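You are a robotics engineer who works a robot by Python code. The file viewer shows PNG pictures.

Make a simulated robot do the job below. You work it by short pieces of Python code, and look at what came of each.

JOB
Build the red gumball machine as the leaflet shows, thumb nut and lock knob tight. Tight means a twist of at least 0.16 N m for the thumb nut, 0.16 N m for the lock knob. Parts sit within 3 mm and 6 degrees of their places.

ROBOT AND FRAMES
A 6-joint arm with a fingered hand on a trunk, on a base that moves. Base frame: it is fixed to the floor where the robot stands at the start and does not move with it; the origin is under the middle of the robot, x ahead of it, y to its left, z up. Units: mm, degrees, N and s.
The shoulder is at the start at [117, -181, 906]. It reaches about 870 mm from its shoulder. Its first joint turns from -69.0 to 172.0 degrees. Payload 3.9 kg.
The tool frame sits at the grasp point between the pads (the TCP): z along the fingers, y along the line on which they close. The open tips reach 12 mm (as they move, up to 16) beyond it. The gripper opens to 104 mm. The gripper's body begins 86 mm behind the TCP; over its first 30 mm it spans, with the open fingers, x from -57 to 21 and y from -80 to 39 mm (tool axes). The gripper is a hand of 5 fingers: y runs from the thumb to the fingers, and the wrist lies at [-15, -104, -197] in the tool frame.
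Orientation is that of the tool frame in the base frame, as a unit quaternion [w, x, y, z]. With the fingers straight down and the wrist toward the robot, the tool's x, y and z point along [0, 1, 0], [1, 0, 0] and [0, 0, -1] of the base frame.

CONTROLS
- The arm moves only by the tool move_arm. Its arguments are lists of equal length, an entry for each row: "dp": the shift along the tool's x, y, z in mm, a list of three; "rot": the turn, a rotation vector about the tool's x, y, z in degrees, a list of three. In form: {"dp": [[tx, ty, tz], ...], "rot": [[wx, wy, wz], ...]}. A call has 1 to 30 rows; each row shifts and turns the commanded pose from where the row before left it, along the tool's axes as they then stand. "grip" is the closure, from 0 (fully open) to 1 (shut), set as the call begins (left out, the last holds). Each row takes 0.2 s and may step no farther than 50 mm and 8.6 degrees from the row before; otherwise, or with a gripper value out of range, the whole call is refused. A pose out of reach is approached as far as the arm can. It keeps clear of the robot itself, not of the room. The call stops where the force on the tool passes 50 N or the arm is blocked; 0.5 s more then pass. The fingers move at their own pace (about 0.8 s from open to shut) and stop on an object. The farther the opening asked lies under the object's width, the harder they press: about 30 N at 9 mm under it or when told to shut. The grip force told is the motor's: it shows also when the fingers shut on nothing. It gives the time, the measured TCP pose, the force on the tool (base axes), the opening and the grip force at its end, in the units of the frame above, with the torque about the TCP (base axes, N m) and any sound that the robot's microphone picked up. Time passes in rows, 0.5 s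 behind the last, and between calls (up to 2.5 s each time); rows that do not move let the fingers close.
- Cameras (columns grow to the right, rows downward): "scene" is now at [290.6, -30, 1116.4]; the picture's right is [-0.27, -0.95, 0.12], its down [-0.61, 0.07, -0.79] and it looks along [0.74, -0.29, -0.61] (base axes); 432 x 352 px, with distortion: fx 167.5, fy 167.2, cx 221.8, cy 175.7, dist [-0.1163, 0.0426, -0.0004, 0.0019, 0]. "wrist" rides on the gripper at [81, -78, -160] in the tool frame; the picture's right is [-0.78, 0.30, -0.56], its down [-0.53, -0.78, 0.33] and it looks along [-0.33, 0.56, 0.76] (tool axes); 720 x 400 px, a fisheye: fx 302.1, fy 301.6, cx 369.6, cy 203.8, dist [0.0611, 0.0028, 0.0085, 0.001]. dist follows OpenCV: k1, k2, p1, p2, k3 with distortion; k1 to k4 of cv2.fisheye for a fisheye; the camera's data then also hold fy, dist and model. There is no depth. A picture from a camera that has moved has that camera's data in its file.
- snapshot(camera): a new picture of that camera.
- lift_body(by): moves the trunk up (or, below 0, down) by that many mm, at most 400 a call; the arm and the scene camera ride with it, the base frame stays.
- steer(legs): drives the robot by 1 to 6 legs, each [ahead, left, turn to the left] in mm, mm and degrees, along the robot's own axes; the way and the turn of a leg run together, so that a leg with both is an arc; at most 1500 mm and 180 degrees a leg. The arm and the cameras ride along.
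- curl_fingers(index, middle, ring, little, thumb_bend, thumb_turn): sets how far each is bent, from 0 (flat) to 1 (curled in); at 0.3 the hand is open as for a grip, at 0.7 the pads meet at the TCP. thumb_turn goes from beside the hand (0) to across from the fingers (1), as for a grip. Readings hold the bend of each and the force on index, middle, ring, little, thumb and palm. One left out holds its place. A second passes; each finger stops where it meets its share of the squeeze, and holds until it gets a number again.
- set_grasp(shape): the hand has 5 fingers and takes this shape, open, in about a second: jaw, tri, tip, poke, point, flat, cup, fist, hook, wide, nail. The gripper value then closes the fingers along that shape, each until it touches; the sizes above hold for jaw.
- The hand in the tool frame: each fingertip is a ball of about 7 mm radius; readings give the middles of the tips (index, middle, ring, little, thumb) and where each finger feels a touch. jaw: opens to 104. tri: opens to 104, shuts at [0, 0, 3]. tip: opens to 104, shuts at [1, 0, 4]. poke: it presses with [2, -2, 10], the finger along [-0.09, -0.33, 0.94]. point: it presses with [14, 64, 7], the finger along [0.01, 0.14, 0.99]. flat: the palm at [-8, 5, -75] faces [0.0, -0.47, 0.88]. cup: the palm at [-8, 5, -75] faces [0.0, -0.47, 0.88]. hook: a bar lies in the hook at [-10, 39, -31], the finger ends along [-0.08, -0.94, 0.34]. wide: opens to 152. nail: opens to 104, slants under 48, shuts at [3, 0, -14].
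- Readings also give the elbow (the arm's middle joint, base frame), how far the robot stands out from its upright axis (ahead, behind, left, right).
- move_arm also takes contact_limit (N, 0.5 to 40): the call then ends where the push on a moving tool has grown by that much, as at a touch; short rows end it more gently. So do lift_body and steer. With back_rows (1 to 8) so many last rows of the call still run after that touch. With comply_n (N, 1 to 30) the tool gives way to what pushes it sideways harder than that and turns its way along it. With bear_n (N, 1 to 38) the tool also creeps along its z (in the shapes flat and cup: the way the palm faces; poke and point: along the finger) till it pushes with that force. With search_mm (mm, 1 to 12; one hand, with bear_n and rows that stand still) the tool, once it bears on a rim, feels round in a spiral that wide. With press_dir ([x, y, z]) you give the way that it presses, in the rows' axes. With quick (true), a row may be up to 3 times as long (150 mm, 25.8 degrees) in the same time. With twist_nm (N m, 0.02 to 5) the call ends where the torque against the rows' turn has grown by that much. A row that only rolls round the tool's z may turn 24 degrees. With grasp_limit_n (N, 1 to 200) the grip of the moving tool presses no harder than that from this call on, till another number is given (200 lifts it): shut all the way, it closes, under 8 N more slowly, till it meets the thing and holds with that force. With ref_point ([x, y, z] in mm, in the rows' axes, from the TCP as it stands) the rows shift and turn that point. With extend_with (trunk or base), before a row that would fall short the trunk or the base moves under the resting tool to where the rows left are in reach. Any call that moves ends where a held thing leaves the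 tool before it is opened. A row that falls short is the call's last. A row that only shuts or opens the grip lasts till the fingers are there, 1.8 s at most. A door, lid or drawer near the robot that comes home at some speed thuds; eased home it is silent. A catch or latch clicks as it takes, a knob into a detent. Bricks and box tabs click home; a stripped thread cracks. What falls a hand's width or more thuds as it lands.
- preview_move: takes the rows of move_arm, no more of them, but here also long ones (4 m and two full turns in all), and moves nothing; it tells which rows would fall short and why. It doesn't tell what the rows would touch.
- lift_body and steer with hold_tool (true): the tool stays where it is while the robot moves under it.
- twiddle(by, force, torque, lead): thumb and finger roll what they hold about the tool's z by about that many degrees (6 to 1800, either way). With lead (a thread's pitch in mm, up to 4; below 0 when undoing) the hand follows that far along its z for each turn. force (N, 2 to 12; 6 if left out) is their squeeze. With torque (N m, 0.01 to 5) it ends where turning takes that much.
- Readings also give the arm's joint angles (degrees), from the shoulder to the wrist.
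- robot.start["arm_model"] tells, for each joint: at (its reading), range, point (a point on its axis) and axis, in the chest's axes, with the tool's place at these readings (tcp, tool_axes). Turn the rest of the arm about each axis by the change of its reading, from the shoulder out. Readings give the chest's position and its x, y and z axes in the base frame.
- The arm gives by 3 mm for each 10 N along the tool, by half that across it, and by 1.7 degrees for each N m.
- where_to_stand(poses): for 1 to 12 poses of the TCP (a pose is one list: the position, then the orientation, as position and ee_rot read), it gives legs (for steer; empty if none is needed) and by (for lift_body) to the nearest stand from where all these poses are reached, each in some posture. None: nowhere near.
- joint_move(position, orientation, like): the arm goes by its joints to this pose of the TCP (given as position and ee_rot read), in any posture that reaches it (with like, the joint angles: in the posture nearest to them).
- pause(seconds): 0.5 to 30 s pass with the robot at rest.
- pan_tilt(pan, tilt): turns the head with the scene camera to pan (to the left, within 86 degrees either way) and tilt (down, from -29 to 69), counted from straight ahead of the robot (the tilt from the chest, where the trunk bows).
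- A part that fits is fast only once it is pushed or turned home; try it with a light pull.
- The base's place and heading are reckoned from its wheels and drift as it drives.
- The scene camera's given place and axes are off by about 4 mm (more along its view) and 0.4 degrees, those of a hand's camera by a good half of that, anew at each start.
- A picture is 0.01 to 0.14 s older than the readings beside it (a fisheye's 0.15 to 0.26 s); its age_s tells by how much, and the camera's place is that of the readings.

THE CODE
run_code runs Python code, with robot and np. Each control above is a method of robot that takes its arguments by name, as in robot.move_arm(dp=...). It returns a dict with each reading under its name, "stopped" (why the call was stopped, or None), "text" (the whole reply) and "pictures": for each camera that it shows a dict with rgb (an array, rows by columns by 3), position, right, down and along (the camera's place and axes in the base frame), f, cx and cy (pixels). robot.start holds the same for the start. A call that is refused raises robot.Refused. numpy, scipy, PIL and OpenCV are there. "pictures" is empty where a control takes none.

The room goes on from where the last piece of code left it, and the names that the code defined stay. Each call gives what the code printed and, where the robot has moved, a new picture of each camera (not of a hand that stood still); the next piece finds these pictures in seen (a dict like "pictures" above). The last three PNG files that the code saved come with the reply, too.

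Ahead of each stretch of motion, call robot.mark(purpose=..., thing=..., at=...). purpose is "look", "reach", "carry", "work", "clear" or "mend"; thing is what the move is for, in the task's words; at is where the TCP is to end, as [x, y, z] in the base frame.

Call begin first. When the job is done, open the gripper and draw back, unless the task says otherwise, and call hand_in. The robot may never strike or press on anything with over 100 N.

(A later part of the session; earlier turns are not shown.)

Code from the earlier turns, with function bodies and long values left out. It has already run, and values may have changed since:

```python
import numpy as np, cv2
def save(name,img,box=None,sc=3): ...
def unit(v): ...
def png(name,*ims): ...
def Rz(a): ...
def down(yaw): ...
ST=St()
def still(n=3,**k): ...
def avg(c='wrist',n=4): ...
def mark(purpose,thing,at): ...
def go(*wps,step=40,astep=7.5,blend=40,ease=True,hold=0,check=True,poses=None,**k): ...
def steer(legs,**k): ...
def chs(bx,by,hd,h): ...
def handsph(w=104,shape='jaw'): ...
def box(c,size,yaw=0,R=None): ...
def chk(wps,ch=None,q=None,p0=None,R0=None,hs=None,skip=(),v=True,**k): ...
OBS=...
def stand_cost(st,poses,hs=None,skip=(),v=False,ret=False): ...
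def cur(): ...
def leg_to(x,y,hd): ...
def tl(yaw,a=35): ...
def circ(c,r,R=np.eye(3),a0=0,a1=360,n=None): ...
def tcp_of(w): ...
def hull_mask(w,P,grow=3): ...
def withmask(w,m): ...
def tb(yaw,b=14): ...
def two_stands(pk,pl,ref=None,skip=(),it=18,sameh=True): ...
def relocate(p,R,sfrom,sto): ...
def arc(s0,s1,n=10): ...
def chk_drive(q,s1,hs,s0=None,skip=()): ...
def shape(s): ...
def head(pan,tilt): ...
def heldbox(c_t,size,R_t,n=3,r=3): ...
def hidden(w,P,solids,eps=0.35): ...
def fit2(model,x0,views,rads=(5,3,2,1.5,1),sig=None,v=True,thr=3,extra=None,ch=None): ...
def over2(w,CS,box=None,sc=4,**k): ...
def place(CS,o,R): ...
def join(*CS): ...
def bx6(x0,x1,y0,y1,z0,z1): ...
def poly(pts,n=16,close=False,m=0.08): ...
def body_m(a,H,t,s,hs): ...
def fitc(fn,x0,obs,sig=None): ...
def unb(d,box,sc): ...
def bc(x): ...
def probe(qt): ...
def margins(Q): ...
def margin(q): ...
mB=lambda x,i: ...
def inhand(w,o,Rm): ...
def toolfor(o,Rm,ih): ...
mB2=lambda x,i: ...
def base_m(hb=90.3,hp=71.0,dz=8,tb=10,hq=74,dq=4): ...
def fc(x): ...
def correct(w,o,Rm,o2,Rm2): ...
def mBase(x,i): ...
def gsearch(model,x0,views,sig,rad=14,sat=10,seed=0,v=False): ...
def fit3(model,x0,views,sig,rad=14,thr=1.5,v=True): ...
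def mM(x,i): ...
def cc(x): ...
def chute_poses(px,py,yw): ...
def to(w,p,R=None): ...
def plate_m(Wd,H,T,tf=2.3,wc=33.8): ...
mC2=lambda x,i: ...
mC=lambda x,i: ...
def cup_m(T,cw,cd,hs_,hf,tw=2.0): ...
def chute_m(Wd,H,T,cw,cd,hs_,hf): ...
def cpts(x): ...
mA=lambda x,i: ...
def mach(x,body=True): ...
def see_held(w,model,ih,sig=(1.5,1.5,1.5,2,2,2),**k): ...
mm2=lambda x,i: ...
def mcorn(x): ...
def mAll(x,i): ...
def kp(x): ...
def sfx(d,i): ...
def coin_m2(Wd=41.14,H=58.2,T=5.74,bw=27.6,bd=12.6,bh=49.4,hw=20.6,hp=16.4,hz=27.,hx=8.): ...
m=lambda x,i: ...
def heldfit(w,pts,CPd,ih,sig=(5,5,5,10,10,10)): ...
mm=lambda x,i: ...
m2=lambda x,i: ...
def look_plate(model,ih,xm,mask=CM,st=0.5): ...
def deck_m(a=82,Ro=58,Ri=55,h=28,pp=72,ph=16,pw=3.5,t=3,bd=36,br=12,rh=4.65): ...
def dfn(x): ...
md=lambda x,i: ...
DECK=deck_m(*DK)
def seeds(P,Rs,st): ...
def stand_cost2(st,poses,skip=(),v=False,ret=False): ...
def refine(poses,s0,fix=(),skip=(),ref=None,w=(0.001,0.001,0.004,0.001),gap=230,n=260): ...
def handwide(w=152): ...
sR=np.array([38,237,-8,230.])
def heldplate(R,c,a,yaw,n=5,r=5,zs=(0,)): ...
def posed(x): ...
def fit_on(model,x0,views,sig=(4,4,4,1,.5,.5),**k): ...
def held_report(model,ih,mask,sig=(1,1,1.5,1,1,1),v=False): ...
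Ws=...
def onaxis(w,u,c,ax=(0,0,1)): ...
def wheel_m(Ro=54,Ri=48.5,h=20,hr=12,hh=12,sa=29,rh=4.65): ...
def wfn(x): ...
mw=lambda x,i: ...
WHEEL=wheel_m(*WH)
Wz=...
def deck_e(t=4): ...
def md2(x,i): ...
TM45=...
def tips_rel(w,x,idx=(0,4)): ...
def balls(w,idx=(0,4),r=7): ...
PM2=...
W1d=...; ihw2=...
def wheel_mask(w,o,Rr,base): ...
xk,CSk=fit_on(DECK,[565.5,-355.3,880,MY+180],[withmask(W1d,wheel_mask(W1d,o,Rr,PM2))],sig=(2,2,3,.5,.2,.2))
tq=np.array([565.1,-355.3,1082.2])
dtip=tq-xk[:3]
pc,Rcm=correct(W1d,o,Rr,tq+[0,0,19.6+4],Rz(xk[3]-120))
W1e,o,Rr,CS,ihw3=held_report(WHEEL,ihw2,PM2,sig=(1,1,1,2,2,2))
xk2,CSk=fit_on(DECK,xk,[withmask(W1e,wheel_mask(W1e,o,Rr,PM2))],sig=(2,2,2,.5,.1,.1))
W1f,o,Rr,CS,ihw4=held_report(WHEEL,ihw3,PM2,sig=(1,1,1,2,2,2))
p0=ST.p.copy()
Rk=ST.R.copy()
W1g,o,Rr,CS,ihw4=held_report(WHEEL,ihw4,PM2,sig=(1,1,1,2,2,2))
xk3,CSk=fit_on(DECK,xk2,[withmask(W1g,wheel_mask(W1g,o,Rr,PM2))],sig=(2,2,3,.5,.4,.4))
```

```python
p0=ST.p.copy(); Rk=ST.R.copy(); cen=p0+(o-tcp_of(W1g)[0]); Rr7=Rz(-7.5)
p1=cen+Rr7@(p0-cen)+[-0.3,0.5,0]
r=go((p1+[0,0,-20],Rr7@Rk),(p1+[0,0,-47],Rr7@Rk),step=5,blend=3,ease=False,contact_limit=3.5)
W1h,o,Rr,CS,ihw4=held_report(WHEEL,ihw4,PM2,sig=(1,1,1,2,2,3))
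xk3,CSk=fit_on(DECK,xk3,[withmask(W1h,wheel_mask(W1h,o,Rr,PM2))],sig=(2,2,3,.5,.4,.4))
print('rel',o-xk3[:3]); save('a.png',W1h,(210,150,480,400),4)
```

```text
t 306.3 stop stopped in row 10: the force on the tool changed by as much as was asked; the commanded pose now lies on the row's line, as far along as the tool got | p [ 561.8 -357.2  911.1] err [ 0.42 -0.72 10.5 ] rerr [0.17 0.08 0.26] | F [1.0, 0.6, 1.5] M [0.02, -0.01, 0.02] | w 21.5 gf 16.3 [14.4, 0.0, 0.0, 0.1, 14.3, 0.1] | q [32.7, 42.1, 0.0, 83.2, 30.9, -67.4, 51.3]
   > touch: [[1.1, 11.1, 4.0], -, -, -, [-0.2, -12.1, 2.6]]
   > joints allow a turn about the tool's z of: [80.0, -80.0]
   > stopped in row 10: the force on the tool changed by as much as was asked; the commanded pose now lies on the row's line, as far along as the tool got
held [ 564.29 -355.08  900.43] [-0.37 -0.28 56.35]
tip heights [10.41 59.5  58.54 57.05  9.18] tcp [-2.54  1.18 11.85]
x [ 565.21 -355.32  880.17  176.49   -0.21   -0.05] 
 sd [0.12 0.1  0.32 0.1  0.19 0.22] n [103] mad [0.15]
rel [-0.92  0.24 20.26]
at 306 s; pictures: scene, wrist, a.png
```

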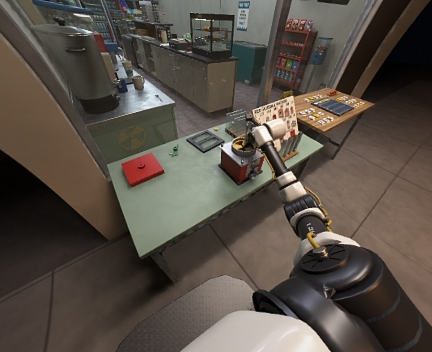

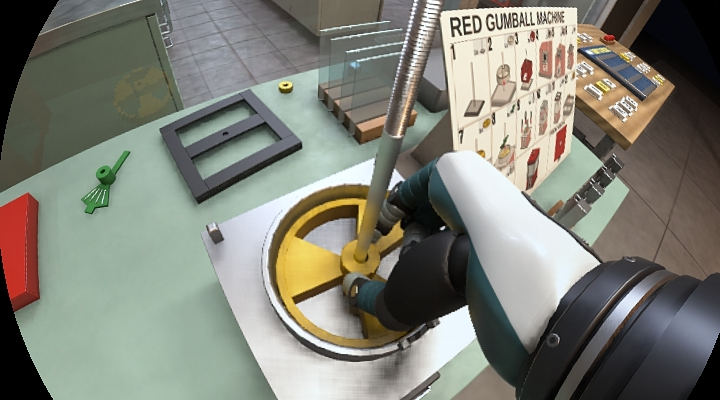

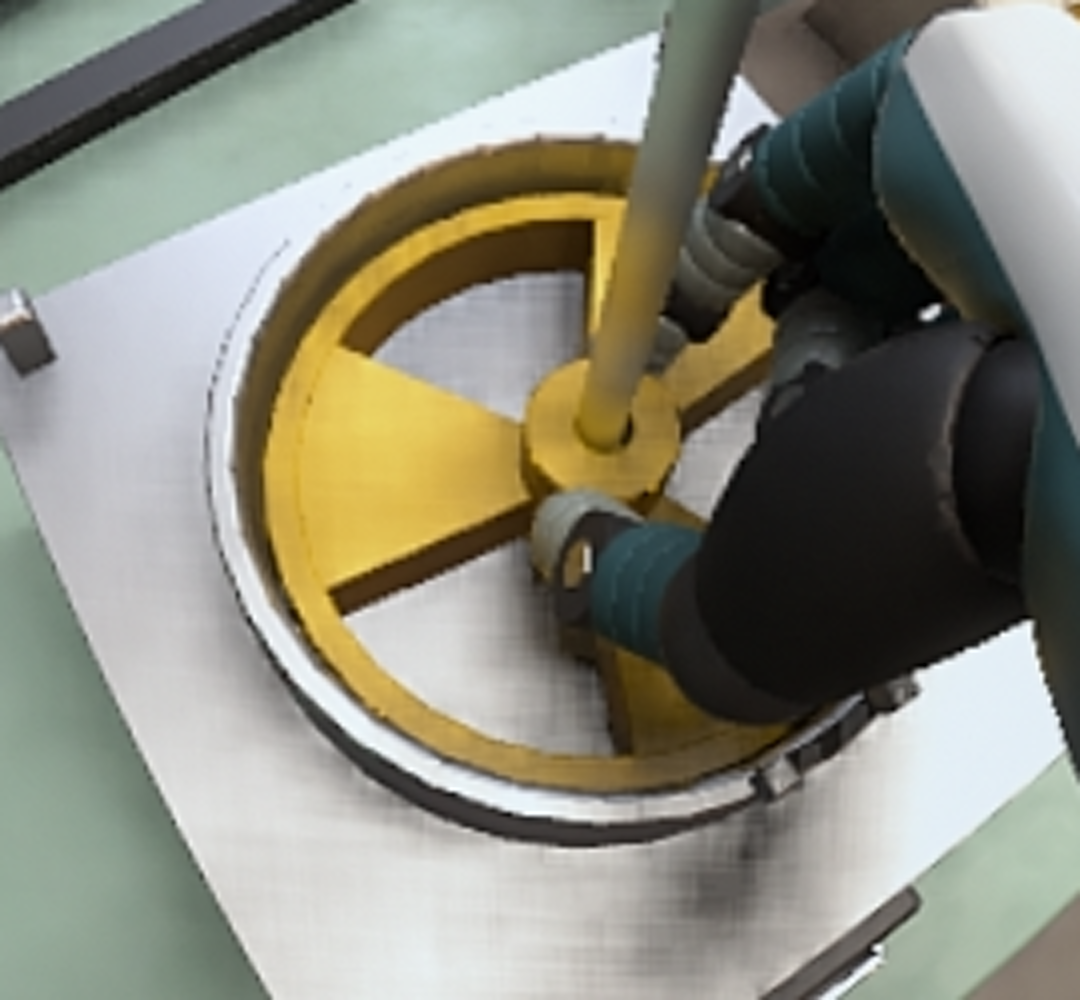

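```python
MC=np.array([565.2,-355.6]); MY=-3.5
bxs={'h':(75,140,140,220),'z':(5,250,70,345),'s':(125,315,200,395)}
png('a.png',cv2.resize(W1h['rgb'][140:220,75:140],None,fx=10,fy=10,interpolation=cv2.INTER_CUBIC),cv2.resize(Wz['rgb'][250:345,5:70],None,fx=10,fy=10,interpolation=cv2.INTER_CUBIC))
```

```text
at 306 s; pictures: a.png
```

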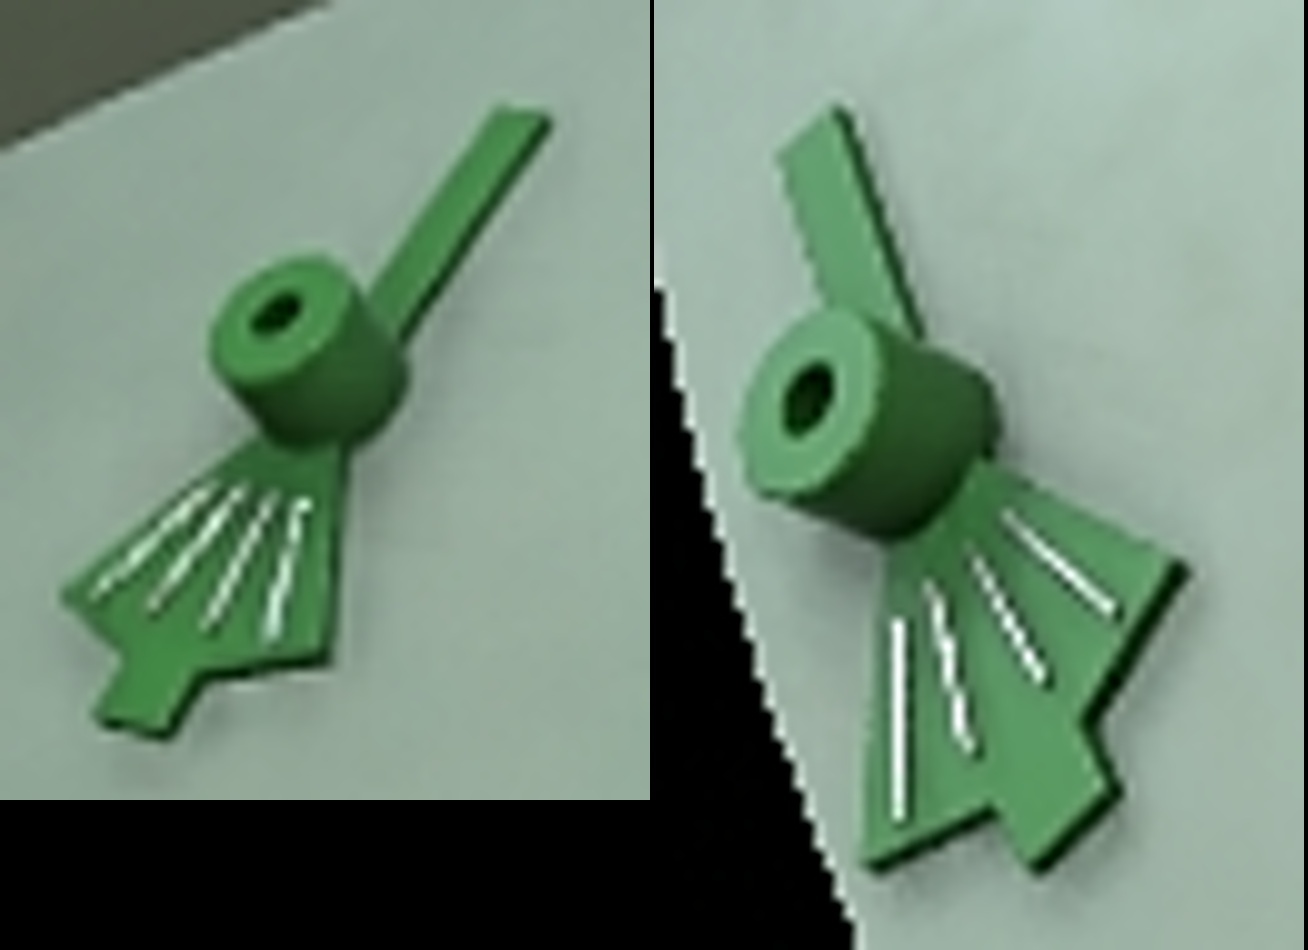

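```python
def wiper_m(hr=13,hh=22,fx=46,fy=27,tx0=52,tx1=66,tw=7.5,tl_=62,lw=6,t=2.5,rh=4.55):
    """origin: hub's axis at the plate's top; the fan points along +x"""
    f0=np.array([fx,fy])/np.hypot(fx,fy)*hr
    C=[circ([0,0,hh],hr,n=36),circ([0,0,hh],rh,n=16)]
    C+=poly([(f0[0],f0[1],0),(fx,fy,0),(tx0,tw,0),(tx1,tw,0),(tx1,-tw,0),(tx0,-tw,0),(fx,-fy,0),(f0[0],-f0[1],0)],10,m=.12)
    C+=poly([(-hr,lw,0),(-tl_,lw,0),(-tl_,-lw,0),(-hr,-lw,0)],10,m=.12)
    return C,[('t',np.zeros(3),np.eye(3),0,hr,-t,hh)]
ph=unb({'h':(276,313),'fl':(325,655),'fr':(63,596),'t0l':(200,675),'t1l':(165,730),'t1r':(96,712),'t0r':(120,655),'ll':(547,112),'lr':(500,103)},(75,140),10)
pz=unb({'h':(808-654,398),'fl':(1172-654,560),'fr':(863-654,858),'t0l':(1080-654,720),'t1l':(1105-654,790),'t1r':(1028-654,866),'t0r':(988-654,800),'ll':(833-654,106),'lr':(776-654,155)},(5,250),10)
ps_=unb({'h':(288,366),'fl':(578,481),'fr':(348,668),'t0l':(520,586),'t1l':(545,632),'t1r':(490,683),'t0r':(455,635),'ll':(212,113),'lr':(173,150)},(125,315),10)
def wifn(x):
    hh,fx,fy,tx0,tx1,tw,tl_,lw=x[4:12]
    L={'h':(0,0,hh),'fl':(fx,fy,0),'fr':(fx,-fy,0),'t0l':(tx0,tw,0),'t1l':(tx1,tw,0),'t1r':(tx1,-tw,0),'t0r':(tx0,-tw,0),'ll':(-tl_,lw,0),'lr':(-tl_,-lw,0)}
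    return {k:x[:3]+Rz(x[3])@np.array(v) for k,v in L.items()}
XS=[fitc(wifn,[935,-147,742,148,22,46,27,52,66,7.5,62,6],[(w_,p_)],sig=[50,50,.01,50]+[10]*8) for w_,p_ in[(W1h,ph),(Wz,pz),(Ws,ps_)]]
xwi=np.mean(XS,0); print(xwi)
```

```text
corners x [ 938.09 -151.16  742.    137.17   19.13   46.08   29.58   54.08   64.1     8.39   62.15    5.5 ] res 0.5
corners x [ 938.4  -153.95  742.    137.04   18.07   45.6    28.93   53.71   64.75    7.62   61.04    5.58] res 0.7
corners x [ 941.92 -157.43  742.    136.69   19.11   45.86   29.3    54.25   64.95    7.66   61.97    5.65] res 0.4
[ 939.47 -154.18  742.    136.97   18.77   45.85   29.27   54.01   64.6     7.89   61.72    5.58]
at 306 s; pictures: none, as the robot has not moved
```

```python
WI=np.array([13,18.8,45.85,29.3,54,64.6,7.8,61.7,5.6,2.5,4.55]); WIPER=wiper_m(*WI); vpos=xwi[:3].copy(); vyaw=xwi[3]
OBS.pop('wheel',None); OBS['frame']=box([908,-358,747],[190,190,18],4.5)
for ps_ in(-60,-80):
    Rp=tl(ps_,28); pk=[(vpos+[0,0,13],Rp),(vpos+[0,0,130],Rp)]
    print('==',ps_); s=refine(pk,[170,150,-8,230],fix=(3,),ref=cur())
    Rq=tl(ps_+39.5,28); pl=[(np.r_[MC,1112],Rq),(np.r_[MC,925],Rq)]; print(stand_cost(sR,pl,v=True))
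```

```text
== -60
stand [162. 191.  17. 230.] err 0.0 sv 55 margin 36 armcl 99
[[ 45.  25.  38.  -8. -43.  81.]
 [ 45.  29.  60.  -1. -64.  75.]]
  cost 0.00
stand [ 38. 237.  -8. 230.] err 0.0 sv 41 margin 19 armcl 99
[[ 78.  42.  53.  48. -96.   5.]
 [ 52.  44.  58.  60. -77.   1.]]
1.4258507797973357
== -80
stand [163. 185.  24. 230.] err 0.0 sv 55 margin 37 armcl 99
[[ 42.  28.  39. -19. -56. 108.]
 [ 42.  32.  60. -12. -75.  99.]]
  cost 0.00
stand [ 38. 237.  -8. 230.] err 0.0 sv 60 margin 22 armcl 99
[[ 65.  44.  74.  41. -93.  31.]
 [ 39.  45.  76.  48. -69.  32.]]
2.1451118951356493e-13
at 306 s; pictures: none, as the robot has not moved
```

```python
psv=-78; Rp=tl(psv,28); pk=[(vpos+[0,0,13],Rp),(vpos+[0,0,110],Rp)]
sW=refine(pk,[200,130,6,230],fix=(2,3),ref=cur())
p0=ST.p.copy(); Rk=ST.R.copy(); xh=unit(Rk[:,0]*[1,1,0])
prev_=vpos+[0,0,105]
wps=[(p0+[0,0,22]-xh*4,Rk),(p0+[0,0,45]-xh*50,Rk),(np.array([510,-270,962.]),tl(-72,28)),(np.array([640,-225,950.]),tl(-85,28))]
c=chk(wps,hs=handsph(42,'tip'),skip=('ring',)); c_=chk(wps[2:],p0=wps[1][0],R0=Rk,hs=handsph(42,'tip')); chk_drive(c['q'],sW,handsph(42,'tip'))
p3,R3=relocate(*wps[-1],cur(),sW); print(p3)
c=chk([(prev_,Rp),pk[0]],ch=chs(*sW),q=c['q'],p0=p3,R0=R3,hs=handsph(42,'tip'))
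```

```text
stand [205.  56.   6. 230.] err 0.0 sv 55 margin 19 armcl 99
[[ 50.  -3.  35. -45. -58. 112.]
 [ 51.  -4.  53. -40. -73.  99.]]
  cost 0.00
err 0.0 sv 55 margin 21 dq 13 q [ 48.   9.  78. -22. -86.  77.] {'rod': (10, 23), 'deckp': (22, 37), 'body': (32, 37), 'pin-1-1': (42, 31)}
err 0.0 sv 55 margin 22 dq 14 q [ 48.   9.  78. -22. -86.  77.] {'rod': (19, 21), 'ring': (36, 37), 'pin11': (50, 21), 'pin-11': (54, 37)}
drive {'pin11': (52, 21), 'deckp': (67, 21), 'ring': (71, 31), 'rod': (79, 8)} basepen 0
[ 901.65 -247.21  950.  ]
err 0.0 sv 55 margin 19 dq 8 q [ 50.  -3.  35. -45. -58. 112.] {'table': (6, 37), 'frame': (61, 19), 'pin-11': (82, 42), 'deckp': (85, 42)}
at 306 s; pictures: none, as the robot has not moved
```

```python
sW=np.array([165,180,19,230.])
wps=[(p0+[0,0,22]-xh*4,Rk),(p0+[0,0,45]-xh*50,Rk),(np.array([515,-285,965.]),tl(-72,28)),(np.array([575,-262,960.]),tl(-90,28))]
c=chk(wps,hs=handsph(42,'tip'),skip=('ring',)); c_=chk(wps[2:],p0=wps[1][0],R0=Rk,hs=handsph(42,'tip')); chk_drive(c['q'],sW,handsph(42,'tip'))
p3,R3=relocate(*wps[-1],cur(),sW); print(p3)
c2=chk([(prev_,Rp),pk[0]],ch=chs(*sW),q=c['q'],p0=p3,R0=R3,hs=handsph(42,'tip'))
if c_['cl']>12 and c2['err']<.5:
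    mark('clear','wheel',wps[1][0])
    still(1,grip=0.58)
    go(*wps[:2],step=18,blend=10)
    mark('reach','wiper',prev_)
    go(*wps[2:],step=30,blend=25)
    W2a=avg('wrist',3)
    steer([leg_to(*sW[:3])])
    go((prev_,Rp))
    W2b=avg('wrist',3); save('a.png',W2a,sc=2); save('b.png',W2b,sc=2)
```

```text
err 0.0 sv 56 margin 20 dq 13 q [ 41.  16.  91. -17. -95.  79.] {'rod': (10, 23), 'deckp': (22, 37), 'body': (32, 37), 'pin-1-1': (42, 31)}
err 0.0 sv 57 margin 20 dq 14 q [ 41.  16.  91. -17. -95.  79.] {'rod': (19, 21), 'ring': (36, 37), 'pin-1-1': (57, 27), 'pin-11': (59, 37)}
drive {'rod': (40, 19), 'ring': (44, 21), 'pin11': (59, 21), 'pin-11': (70, 31)} basepen 2
[870.6  -21.46 960.  ]
err 0.0 sv 48 margin 20 dq 10 q [ 48.  22.  33. -24. -52. 106.] {'table': (6, 37), 'frame': (61, 19), 'lid': (92, 35), 'glass': (168, 21)}
t 307.9 stop None | p [ 563.  -356.2  911.3] err [1.2 1.  0.2] rerr [0. 0. 0.] | F [-0.4, 0.2, 0.9] M [-0.03, -0.04, -0.01] | w 42.1 gf 0.0 [0.8, 0.0, 0.0, 0.0, 0.1, 0.0] | q [32.5, 42.1, 0.0, 83.6, 30.8, -67.4, 51.6]
   > mean force: [0.11, 0.32, 0.62]
   > touch: [[-6.2, 29.9, 11.2], -, -, -, -]
   > joints allow a turn about the tool's z of: [80.0, -80.0]
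t 310.1 stop None | p [ 521.  -384.8  957.6] err [-0.26  1.67  1.5 ] rerr [ 0. -0.  0.] | F [-0.9, 0.2, -0.4] M [-0.01, 0.04, 0.03] | w 42.3 gf 0.0 [0.0, 0.0, 0.1, 0.0, 0.0, 0.0] | q [27.6, 55.0, 0.0, 89.3, 42.3, -67.6, 55.6]
   > joints allow a turn about the tool's z of: [90.0, -80.0]
t 312.0 stop None | p [ 577.3 -259.8  960. ] err [2.3 2.2 0. ] rerr [-0.28  0.46  0.17] | F [0.5, -0.5, -0.1] M [-0.01, 0.0, 0.01] | w 42.3 gf 0.1 [0.0, 0.1, 0.0, 0.0, 0.1, 0.0] | q [41.7, 15.7, 0.0, 90.7, -17.7, -94.3, 78.9]
   > joints allow a turn about the tool's z of: [50.0, -190.0]
t 314.1 stop None | p [872.1 -21.4 959.3] err [0. 0. 0.] rerr [0. 0. 0.] | F [-0.1, -0.4, -0.4] M [-0.01, -0.01, 0.01] | w 42.3 gf 0.1 [0.0, 0.0, 0.0, 0.1, 0.1, 0.0] | q [41.7, 15.8, 0.0, 90.7, -17.6, -94.2, 78.8]
   base [162.6, 181.3, 19.0] chest [159.0, 176.7, 1178.6] out [620.0, 323.0, 284.0, 473.0]
t 316.3 stop None | p [ 939.9 -152.5  848.4] err [0.43 1.68 1.4 ] rerr [-0.04 -0.05  0.05] | F [-0.4, -0.3, -0.3] M [0.02, 0.0, -0.02] | w 42.3 gf 0.1 [0.0, 0.0, 0.0, 0.0, 0.1, 0.0] | q [46.7, 24.3, 0.0, 52.9, -18.1, -68.8, 96.6]
   > joints allow a turn about the tool's z of: [30.0, -130.0]
at 316 s; pictures: scene, wrist, a.png, b.png
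```

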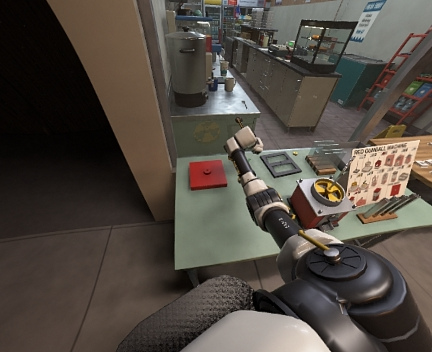

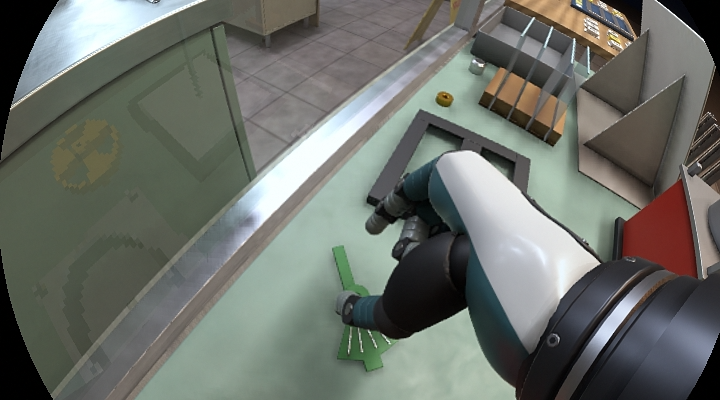

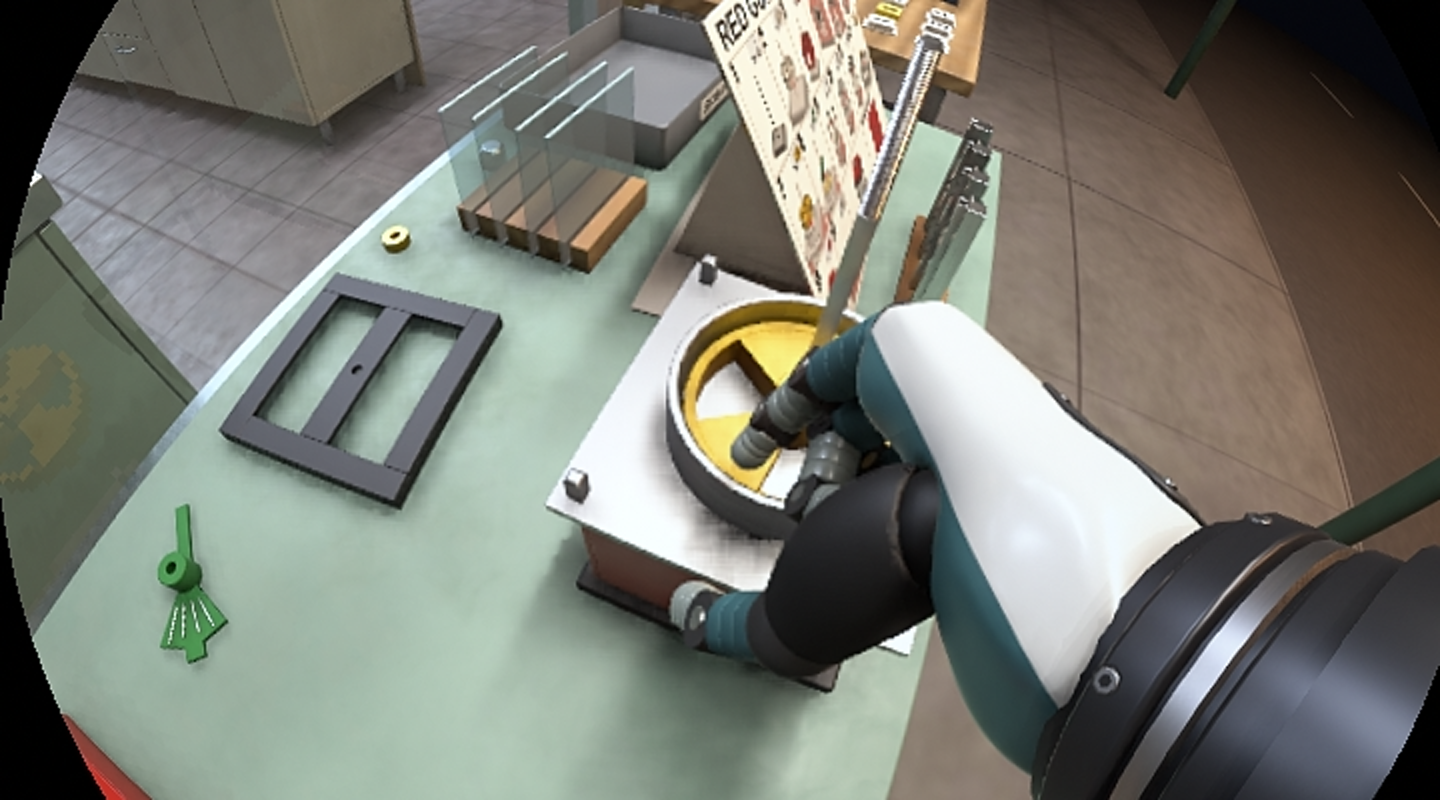

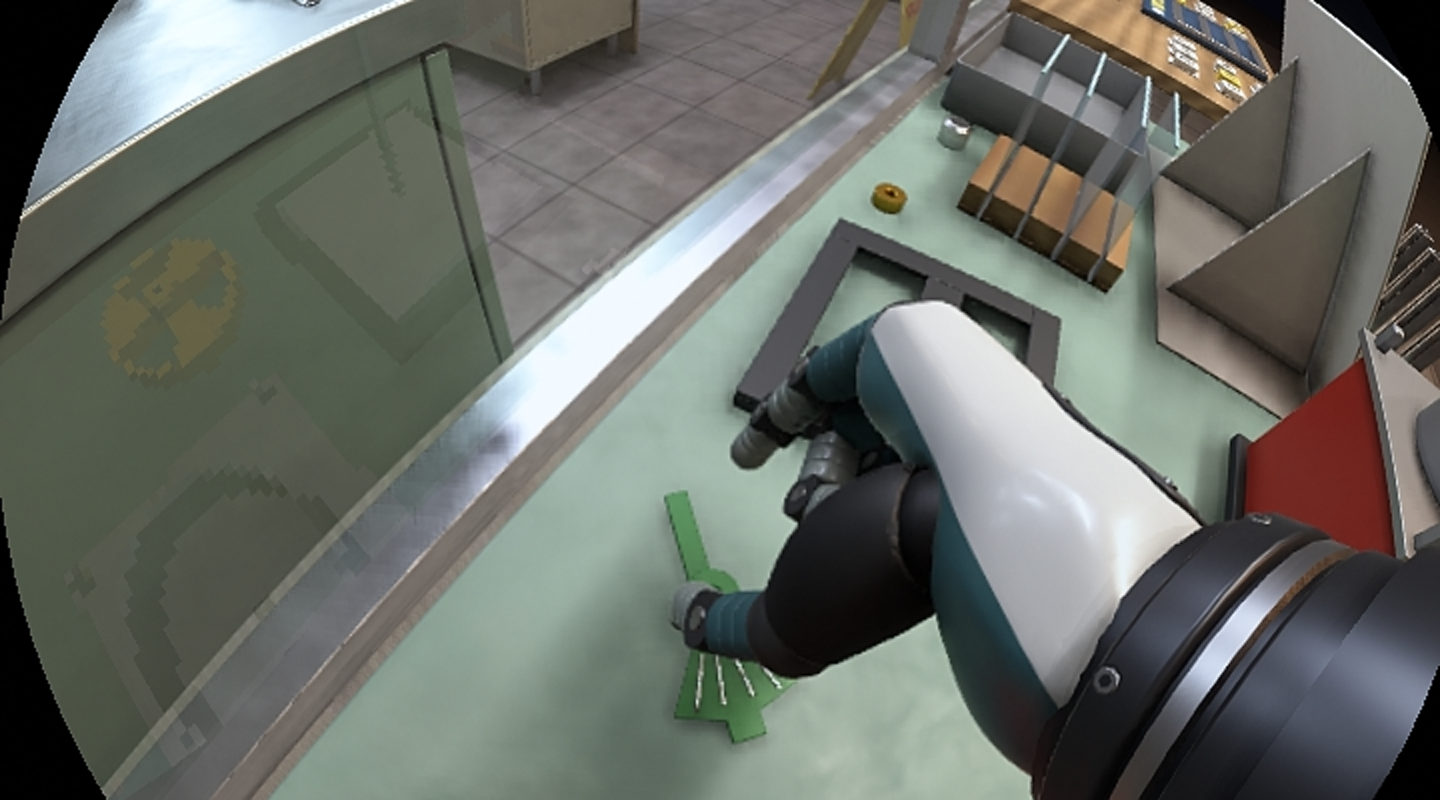

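```python
W2b['mask']=TM45
xq,CSq=fit_on(WIPER,np.r_[vpos,vyaw],[W2b],sig=(4,4,3,1.5,.3,.3))
png('b.png',over2(W2b,CSq,(315,235,410,380),5))
G=xq[:3]+down(psv)@np.array([-1.8,0.6,0])+[0,0,12.5]
mark('reach','wiper',G)
go((to(W2b,G+[0,0,20]),Rp),step=25)
W2c=avg('wrist',3); W2c['mask']=TM45
xq2,CSq=fit_on(WIPER,xq,[W2c],sig=(2,2,3,1,.3,.3)); T=tips_rel(W2c,xq2); print(T,T.mean(0))
png('a.png',over2(W2c,CSq,(300,195,420,380),5))
```

```text
x [ 938.41 -151.16  746.32  137.94    0.06   -0.03] 
 sd [0.15 0.2  0.73 0.24 0.33 0.36] n [66] mad [0.14]
box (315, 235, 410, 380) sc 5
t 318.3 stop None | p [ 936.4 -154.3  780. ] err [ 0.7  -0.49  2.63] rerr [-0.03 -0.16  0.05] | F [0.2, 0.2, -0.2] M [0.02, -0.02, -0.02] | w 42.3 gf 0.0 [0.0, 0.1, 0.1, 0.1, 0.0, 0.0] | q [45.4, 22.5, 0.0, 42.0, -21.9, -58.0, 102.9]
   > joints allow a turn about the tool's z of: [20.0, -70.0]
x [ 936.55 -155.52  743.82  136.94   -0.2     0.13] 
 sd [0.11 0.18 0.52 0.15 0.31 0.37] n [80] mad [0.17]
[[  6.73 -25.04  32.2 ]
 [ -6.28  32.51  32.52]] [ 0.22  3.74 32.36]
box (300, 195, 420, 380) sc 5
at 318 s; pictures: scene, wrist, b.png, a.png
```

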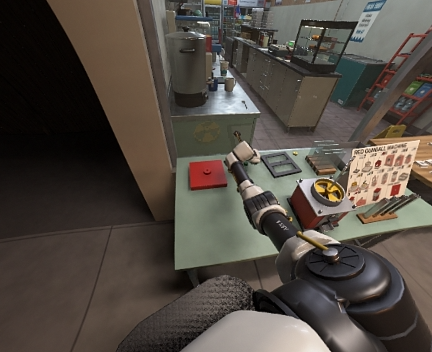

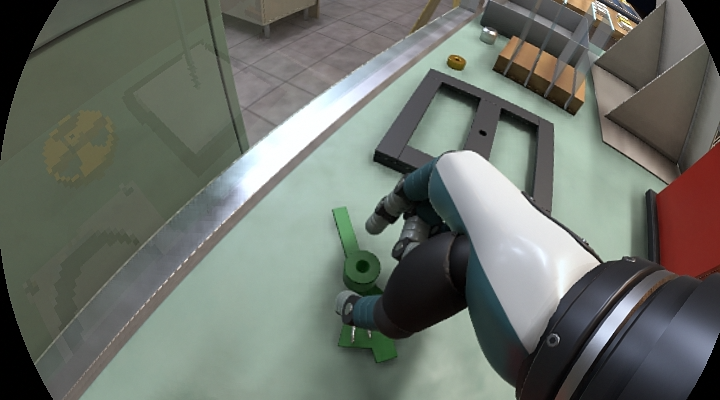

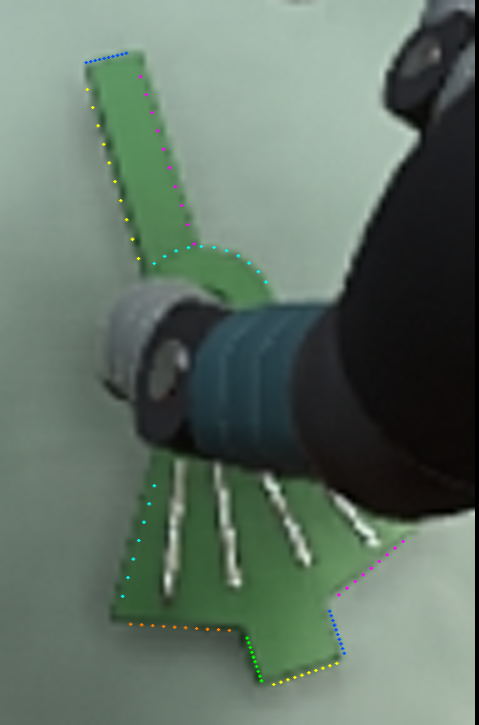

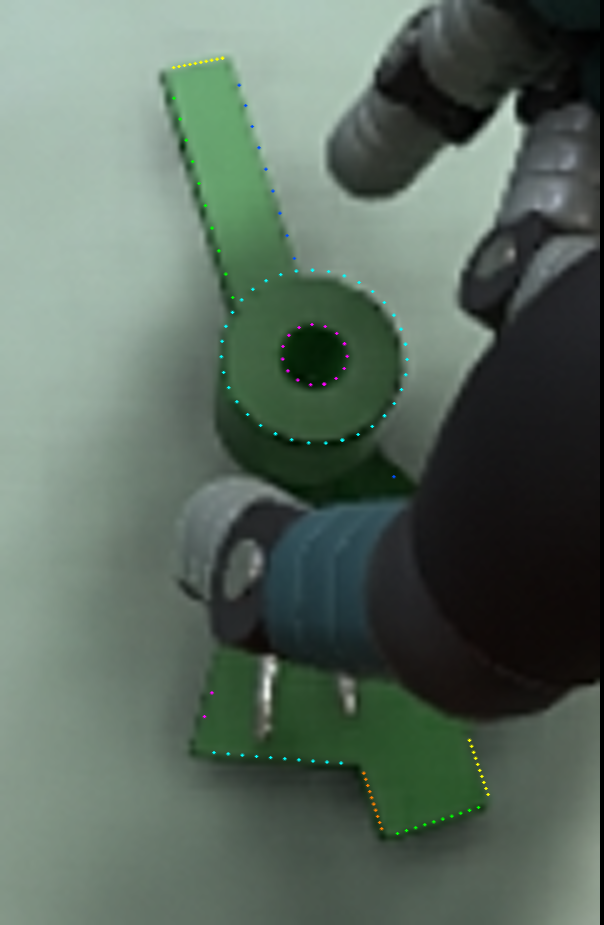

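```python
Rk=ST.R.copy(); m_=T.mean(0); p0=ST.p+np.r_[-m_[:2],0]+down(psv)@np.array([0.6,0,0])
r=go((p0+[0,0,-10],Rk),(p0+[0,0,-21],Rk),step=7,blend=4,contact_limit=3)
W2d=avg('wrist',2); W2d['mask']=TM45
xq3,CSq=fit_on(WIPER,xq2,[W2d],sig=(2,2,2,1,.3,.3)); T=tips_rel(W2d,xq3); print(T.mean(0))
if abs(T.mean(0)[2]-11)<3 and np.linalg.norm(T.mean(0)[:2])<2.5:
    still(1,grip=1,grasp_limit_n=12); p0=ST.p.copy()
    mark('carry','wiper',p0+[0,0,30])
    go(poses=[(p0+[0,0,z],Rk) for z in(0,0,2,7,15,24,30,30)])
    ihv=inhand(W2d,*posed(xq3))
    W2e,o,Rr,CS,ihv=held_report(WIPER,ihv,PM2,sig=(1.5,1.5,1.5,2,2,4))
    png('a.png',over2(W2e,CS,(300,185,420,370),5))
```

```text
t 319.9 stop None | p [ 936.  -156.4  757.7] err [-0.06  1.02  1.33] rerr [ 0.08 -0.15  0.08] | F [0.6, -0.6, 0.5] M [0.0, -0.03, -0.03] | w 42.3 gf 0.1 [0.0, 0.0, 0.0, 0.1, 0.0, 0.0] | q [46.6, 22.2, 0.0, 35.7, -23.8, -53.1, 105.4]
   > joints allow a turn about the tool's z of: [10.0, -60.0]
x [ 937.07 -155.44  742.66  136.97   -0.26    0.14] 
 sd [0.1  0.16 0.46 0.12 0.34 0.28] n [70] mad [0.14]
[ 0.69 -1.08 12.18]
t 321.4 stop None | p [ 936.  -156.7  757.4] err [-0.06  0.72  1.03] rerr [-0.05  0.06  0.06] | F [0.5, 0.1, 0.3] M [-0.02, 0.0, 0.0] | w 18.6 gf 11.6 [12.4, 0.0, 0.0, 0.0, 12.4, 0.0] | q [46.6, 22.2, 0.0, 35.5, -23.9, -53.0, 105.4]
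   > mean force: [-0.05, 0.01, 0.0]
   > touch: [[-0.4, 10.1, 4.0], -, -, -, [1.7, -13.7, 2.3]]
   > joints allow a turn about the tool's z of: [10.0, -60.0]
t 323.2 stop None | p [ 936.2 -156.6  787.2] err [0.14 0.82 0.83] rerr [-0.05  0.06  0.06] | F [0.6, 0.0, 0.1] M [-0.02, 0.0, -0.01] | w 18.5 gf 11.5 [12.5, 0.0, 0.1, 0.0, 12.5, 0.1] | q [45.3, 23.1, 0.0, 43.6, -20.9, -59.2, 101.9]
   > touch: [[-0.3, 11.2, 3.3], -, -, -, [1.6, -13.1, 3.1]]
   > joints allow a turn about the tool's z of: [20.0, -70.0]
held [ 937.23 -155.92  773.46] [  0.6    0.99 132.  ]
tip heights [10.04 60.47 59.44 58.82 11.94] tcp [-0.86  1.68 13.55]
box (300, 185, 420, 370) sc 5
at 323 s; pictures: scene, wrist, a.png
```

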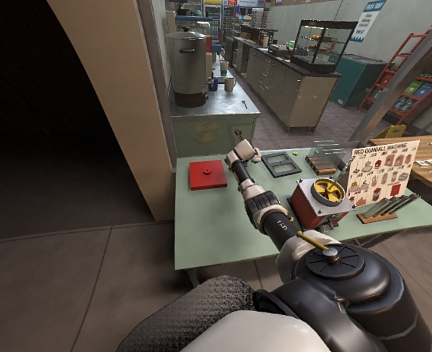

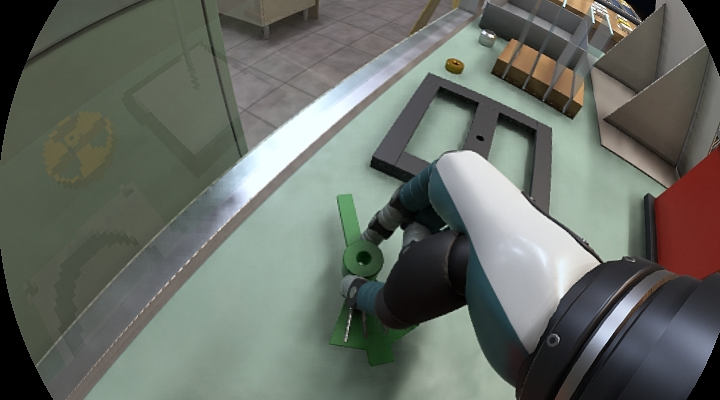

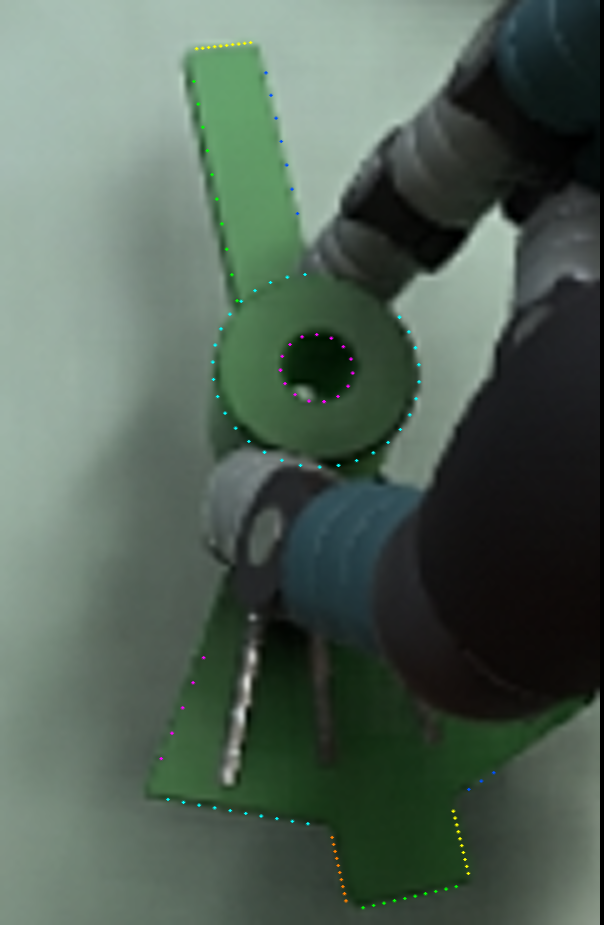

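```python
WI[0]=12.45; WIPER=wiper_m(*WI)
hsv=np.r_[handsph(25,'tip'),np.c_[np.array([[64,0,0],[46,29,0],[46,-29,0],[-61,0,0],[30,0,0],[-30,0,0],[0,0,0]])@ihv[1].T+ihv[0],np.full(7,4)]]
pT,RT=toolfor(np.r_[MC,1098],Rz(MY+180),ihv)
pu=np.array([850,20,1010.]); Ru=tl(-48,28)
wps=[(ST.p+[-5,5,40],ST.R),(pu,Ru)]
c=chk(wps,hs=hsv,skip=('table',)); chk_drive(c['q'],sR,hsv); p3,R3=relocate(pu,Ru,cur(),sR); print(p3)
wps2=[(np.array([572,-250,1112.]),tl(-55,28)),(pT,RT)]
c2=chk(wps2,ch=chs(*sR),q=c['q'],p0=p3,R0=R3,hs=hsv)
```

```text
err 0.0 sv 64 margin 14 dq 11 q [  44.   16.  101.   -9. -101.   66.] {'frame': (55, 41), 'lid': (79, 40), 'glass': (144, 41), 'deckp': (171, 49)}
drive {'rod': (88, 12), 'ring': (98, 41), 'pin11': (102, 41), 'deckp': (116, 41)} basepen 0
[ 577.25 -218.79 1010.  ]
err 0.0 sv 53 margin 11 dq 13 q [ 70.  43.  66.  44. -95.  21.] {'rod': (12, 44), 'ring': (95, 41), 'pin11': (99, 41), 'deckp': (114, 41)}
at 323 s; pictures: none, as the robot has not moved
```

```python
mark('carry','wiper',pT)
go(*wps,step=40,blend=30)
steer([leg_to(*sR[:3])])
go(*wps2,step=32,astep=6,blend=25,hold=1)
def wiper_mask(w,o,Rr,base):
    m=base.copy()
    for P in(np.array([[0,13,0],[46,30,0],[65,8,0],[65,-8,0],[46,-30,0],[0,-13,0]]),np.array([[0,7,0],[-62,7,0],[-62,-7,0],[0,-7,0]]),np.r_[circ([0,0,0],13),circ([0,0,19],13)]):
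        m=np.maximum(m,hull_mask(w,P@Rr.T+o,2))
    return m
W2f,o,Rr,CS,ihv2=held_report(WIPER,ihv,PM2,sig=(1,1,1,2,2,3))
def MTOP(wheel=True):
    return join(deck_e(5.6),place(WHEEL,[0,0,20],Rz(0)))
DW=MTOP()
xk,CSk=fit_on(DW,[MC[0],MC[1],880,MY+180],[withmask(W2f,wiper_mask(W2f,o,Rr,PM2))],sig=(3,3,3,.6,.15,.15))
print('bore bottom - tip',o-Rr[:,2]*2.5-(xk[:3]+dtip),dtip)
png('a.png',over2(W2f,join(CS,CSk),(250,170,450,400),5))
```

```text
t 325.4 stop None | p [ 848.8   19.6 1011.1] err [-1.2 -0.4  1.1] rerr [-0.35  0.12 -0.17] | F [-0.4, -0.5, 0.2] M [0.0, -0.03, 0.01] | w 18.5 gf 12.1 [12.3, 0.0, 0.0, 0.0, 12.2, 0.1] | q [43.8, 15.5, 0.0, 101.3, -9.0, -100.9, 66.0]
   > touch: [[-0.2, 10.6, 3.5], -, -, -, [0.9, -12.1, 3.1]]
   > joints allow a turn about the tool's z of: [30.0, -170.0]
t 327.5 stop None | p [ 579.3 -212.8 1011.3] err [0. 0. 0.] rerr [0. 0. 0.] | F [0.1, -0.3, 0.5] M [-0.03, -0.01, 0.02] | w 18.5 gf 12.1 [12.2, 0.0, 0.0, 0.0, 12.3, 0.0] | q [43.6, 15.7, 0.0, 101.5, -8.5, -100.6, 66.5]
   > touch: [[0.1, 11.6, 3.8], -, -, -, [1.0, -13.0, 2.9]]
   base [34.2, 234.3, -7.3] chest [30.2, 233.9, 1178.5] out [612.0, 323.0, 297.0, 439.0]
t 329.9 stop None | p [ 565.2 -360.8 1110.9] err [-0.75 -3.47 -0.65] rerr [ 0.17 -0.22 -0.06] | F [-0.1, -0.5, 0.1] M [-0.05, -0.01, 0.0] | w 18.5 gf 11.6 [12.0, 0.0, 0.1, 0.0, 12.1, 0.0] | q [68.7, 44.0, 0.0, 67.8, 45.3, -94.4, 22.9]
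   > touch: [[0.1, 11.6, 4.4], -, -, -, [1.7, -13.0, 3.0]]
   > joints allow a turn about the tool's z of: [70.0, -40.0]
held [ 566.14 -356.1  1098.07] [ -1.12  -0.71 176.04]
tip heights [ 9.68 59.98 58.99 58.47 10.1 ] tcp [-0.33  1.68 12.89]
x [ 569.25 -353.29  880.88  176.61   -0.37   -0.42] 
 sd [0.1  0.13 0.5  0.08 0.38 0.31] n [275] mad [0.2]
bore bottom - tip [-3.05 -3.74 12.52] [ -0.09   0.99 202.18]
box (250, 170, 450, 400) sc 5
at 330 s; pictures: scene, wrist, a.png
```

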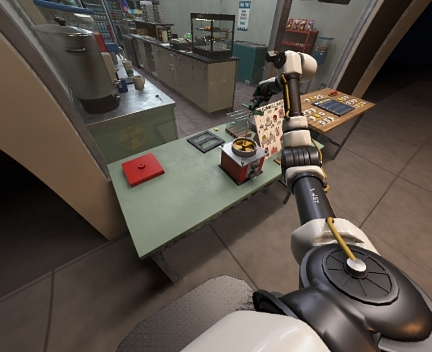

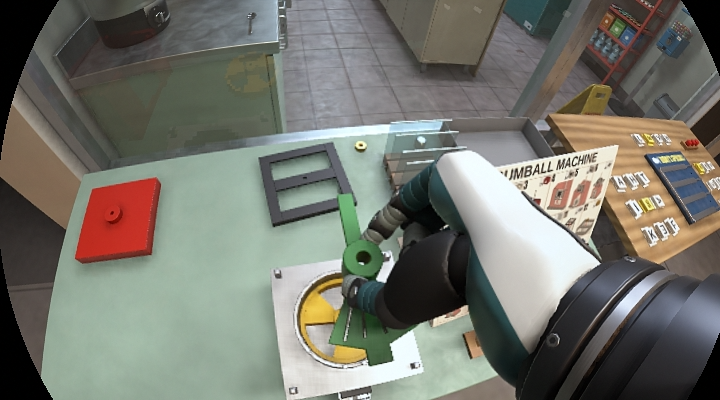

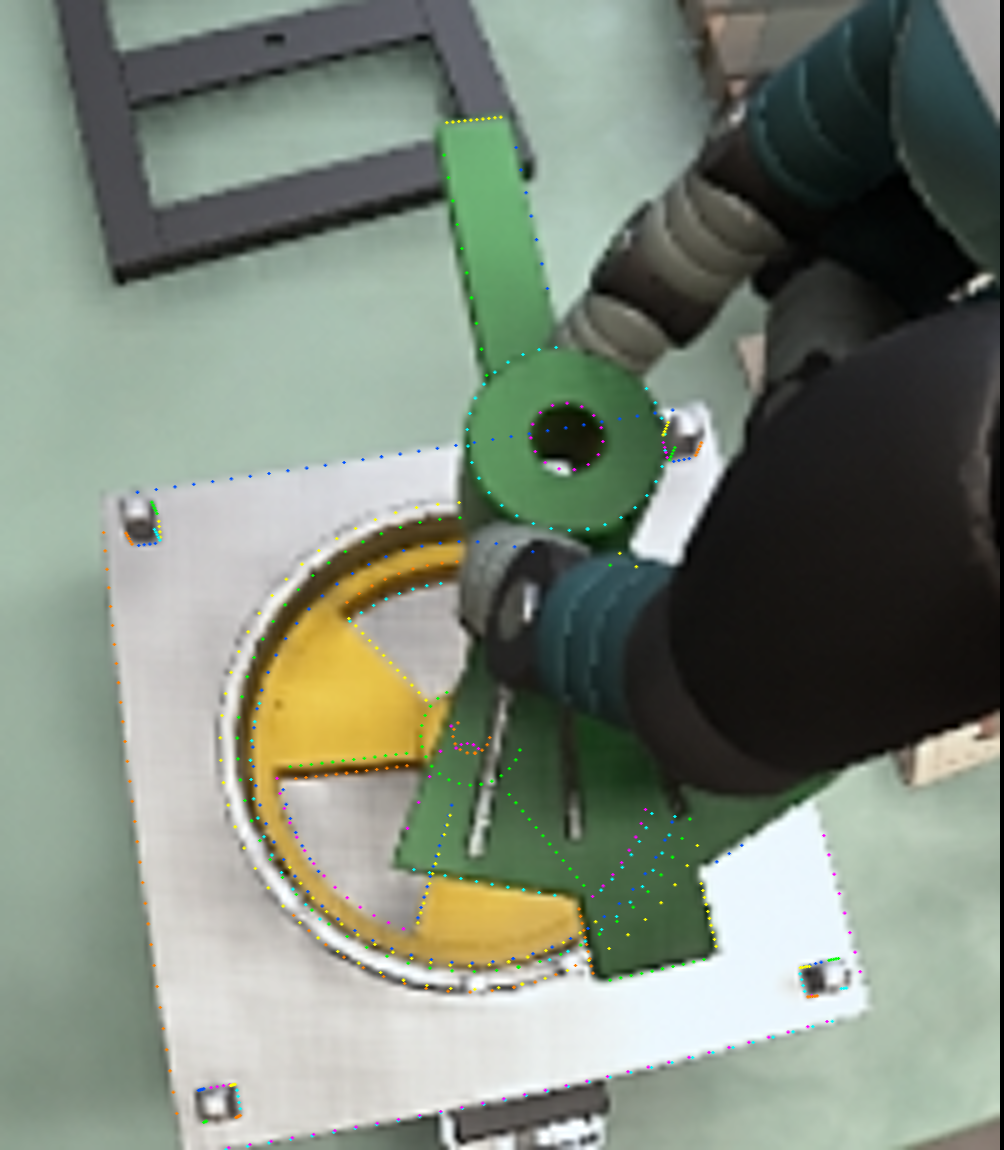

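```python
dtip=np.array([0,0.7,202.4])
pc,Rcm=correct(W2f,o,Rr,xk[:3]+dtip+[0,0,2.5+3.5],Rz(xk[3]))
go((pc,Rcm),step=6,hold=1,contact_limit=2.5)
W2g,o,Rr,CS,ihv3=held_report(WIPER,ihv2,PM2,sig=(1,1,1,2,2,2))
xk2,CSk=fit_on(DW,xk,[withmask(W2g,wiper_mask(W2g,o,Rr,PM2))],sig=(2,2,2,.5,.15,.15))
e=o-Rr[:,2]*2.5-(xk2[:3]+dtip); print('bore bottom - tip',e)
p0=ST.p-np.r_[e[:2],0]; Rk=ST.R.copy()
r=go(poses=[(p0+[0,0,z],Rk) for z in(-0.5,-1.5,-3,-5,-7,-10,-13,-17)],contact_limit=2.0)
W2h,o,Rr,CS,ihv3=held_report(WIPER,ihv3,PM2,sig=(1,1,1,2,2,2))
xk3,CSk=fit_on(DW,xk2,[withmask(W2h,wiper_mask(W2h,o,Rr,PM2))],sig=(2,2,2,.5,.15,.15))
print('bore bottom - tip',o-Rr[:,2]*2.5-(xk3[:3]+dtip)); save('a.png',W2h,(310,200,420,330),7)
```

```text
t 331.0 stop None | p [ 568.5 -354.1 1101.5] err [-0.44 -0.54 -1.3 ] rerr [ 0.06  0.04 -0.04] | F [0.2, -0.4, 0.0] M [-0.01, 0.0, -0.02] | w 18.5 gf 12.2 [12.1, 0.1, 0.0, 0.1, 12.1, 0.0] | q [66.2, 44.1, 0.0, 70.0, 45.8, -93.0, 22.9]
   > touch: [[-0.6, 11.1, 4.2], -, -, -, [0.5, -13.8, 3.2]]
   > joints allow a turn about the tool's z of: [70.0, -50.0]
held [ 568.19 -351.7  1086.81] [ -1.43  -0.39 177.4 ]
tip heights [ 9.84 60.69 60.08 59.89  9.8 ] tcp [-0.32  2.02 12.87]
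x [ 569.   -353.84  877.29  176.65   -0.49   -0.33] 
 sd [0.1  0.13 0.57 0.08 0.37 0.16] n [250] mad [0.2]
bore bottom - tip [-0.82  1.5   4.62]
t 333.0 stop None | p [ 568.1 -355.5 1084.3] err [-1.66 -0.44 -1.5 ] rerr [ 0.06  0.04 -0.04] | F [-1.8, -0.5, 0.0] M [0.02, 0.0, -0.03] | w 18.4 gf 12.4 [11.2, 0.1, 0.0, 0.0, 12.3, 0.0] | q [63.4, 44.6, 0.0, 70.8, 47.0, -91.0, 23.2]
   > touch: [[-0.5, 10.9, 3.8], -, -, -, [0.9, -12.6, 3.2]]
   > joints allow a turn about the tool's z of: [70.0, -50.0]
held [ 568.12 -352.3  1071.62] [ -2.22  -0.54 175.9 ]
tip heights [ 9.9  60.97 60.54 60.51  9.61] tcp [-0.5   2.02 12.82]
x [ 567.68 -353.97  877.48  176.69   -0.55   -0.28] 
 sd [0.1  0.11 0.43 0.07 0.18 0.19] n [257] mad [0.21]
bore bottom - tip [  0.42   1.07 -10.76]
at 333 s; pictures: scene, wrist, a.png
```

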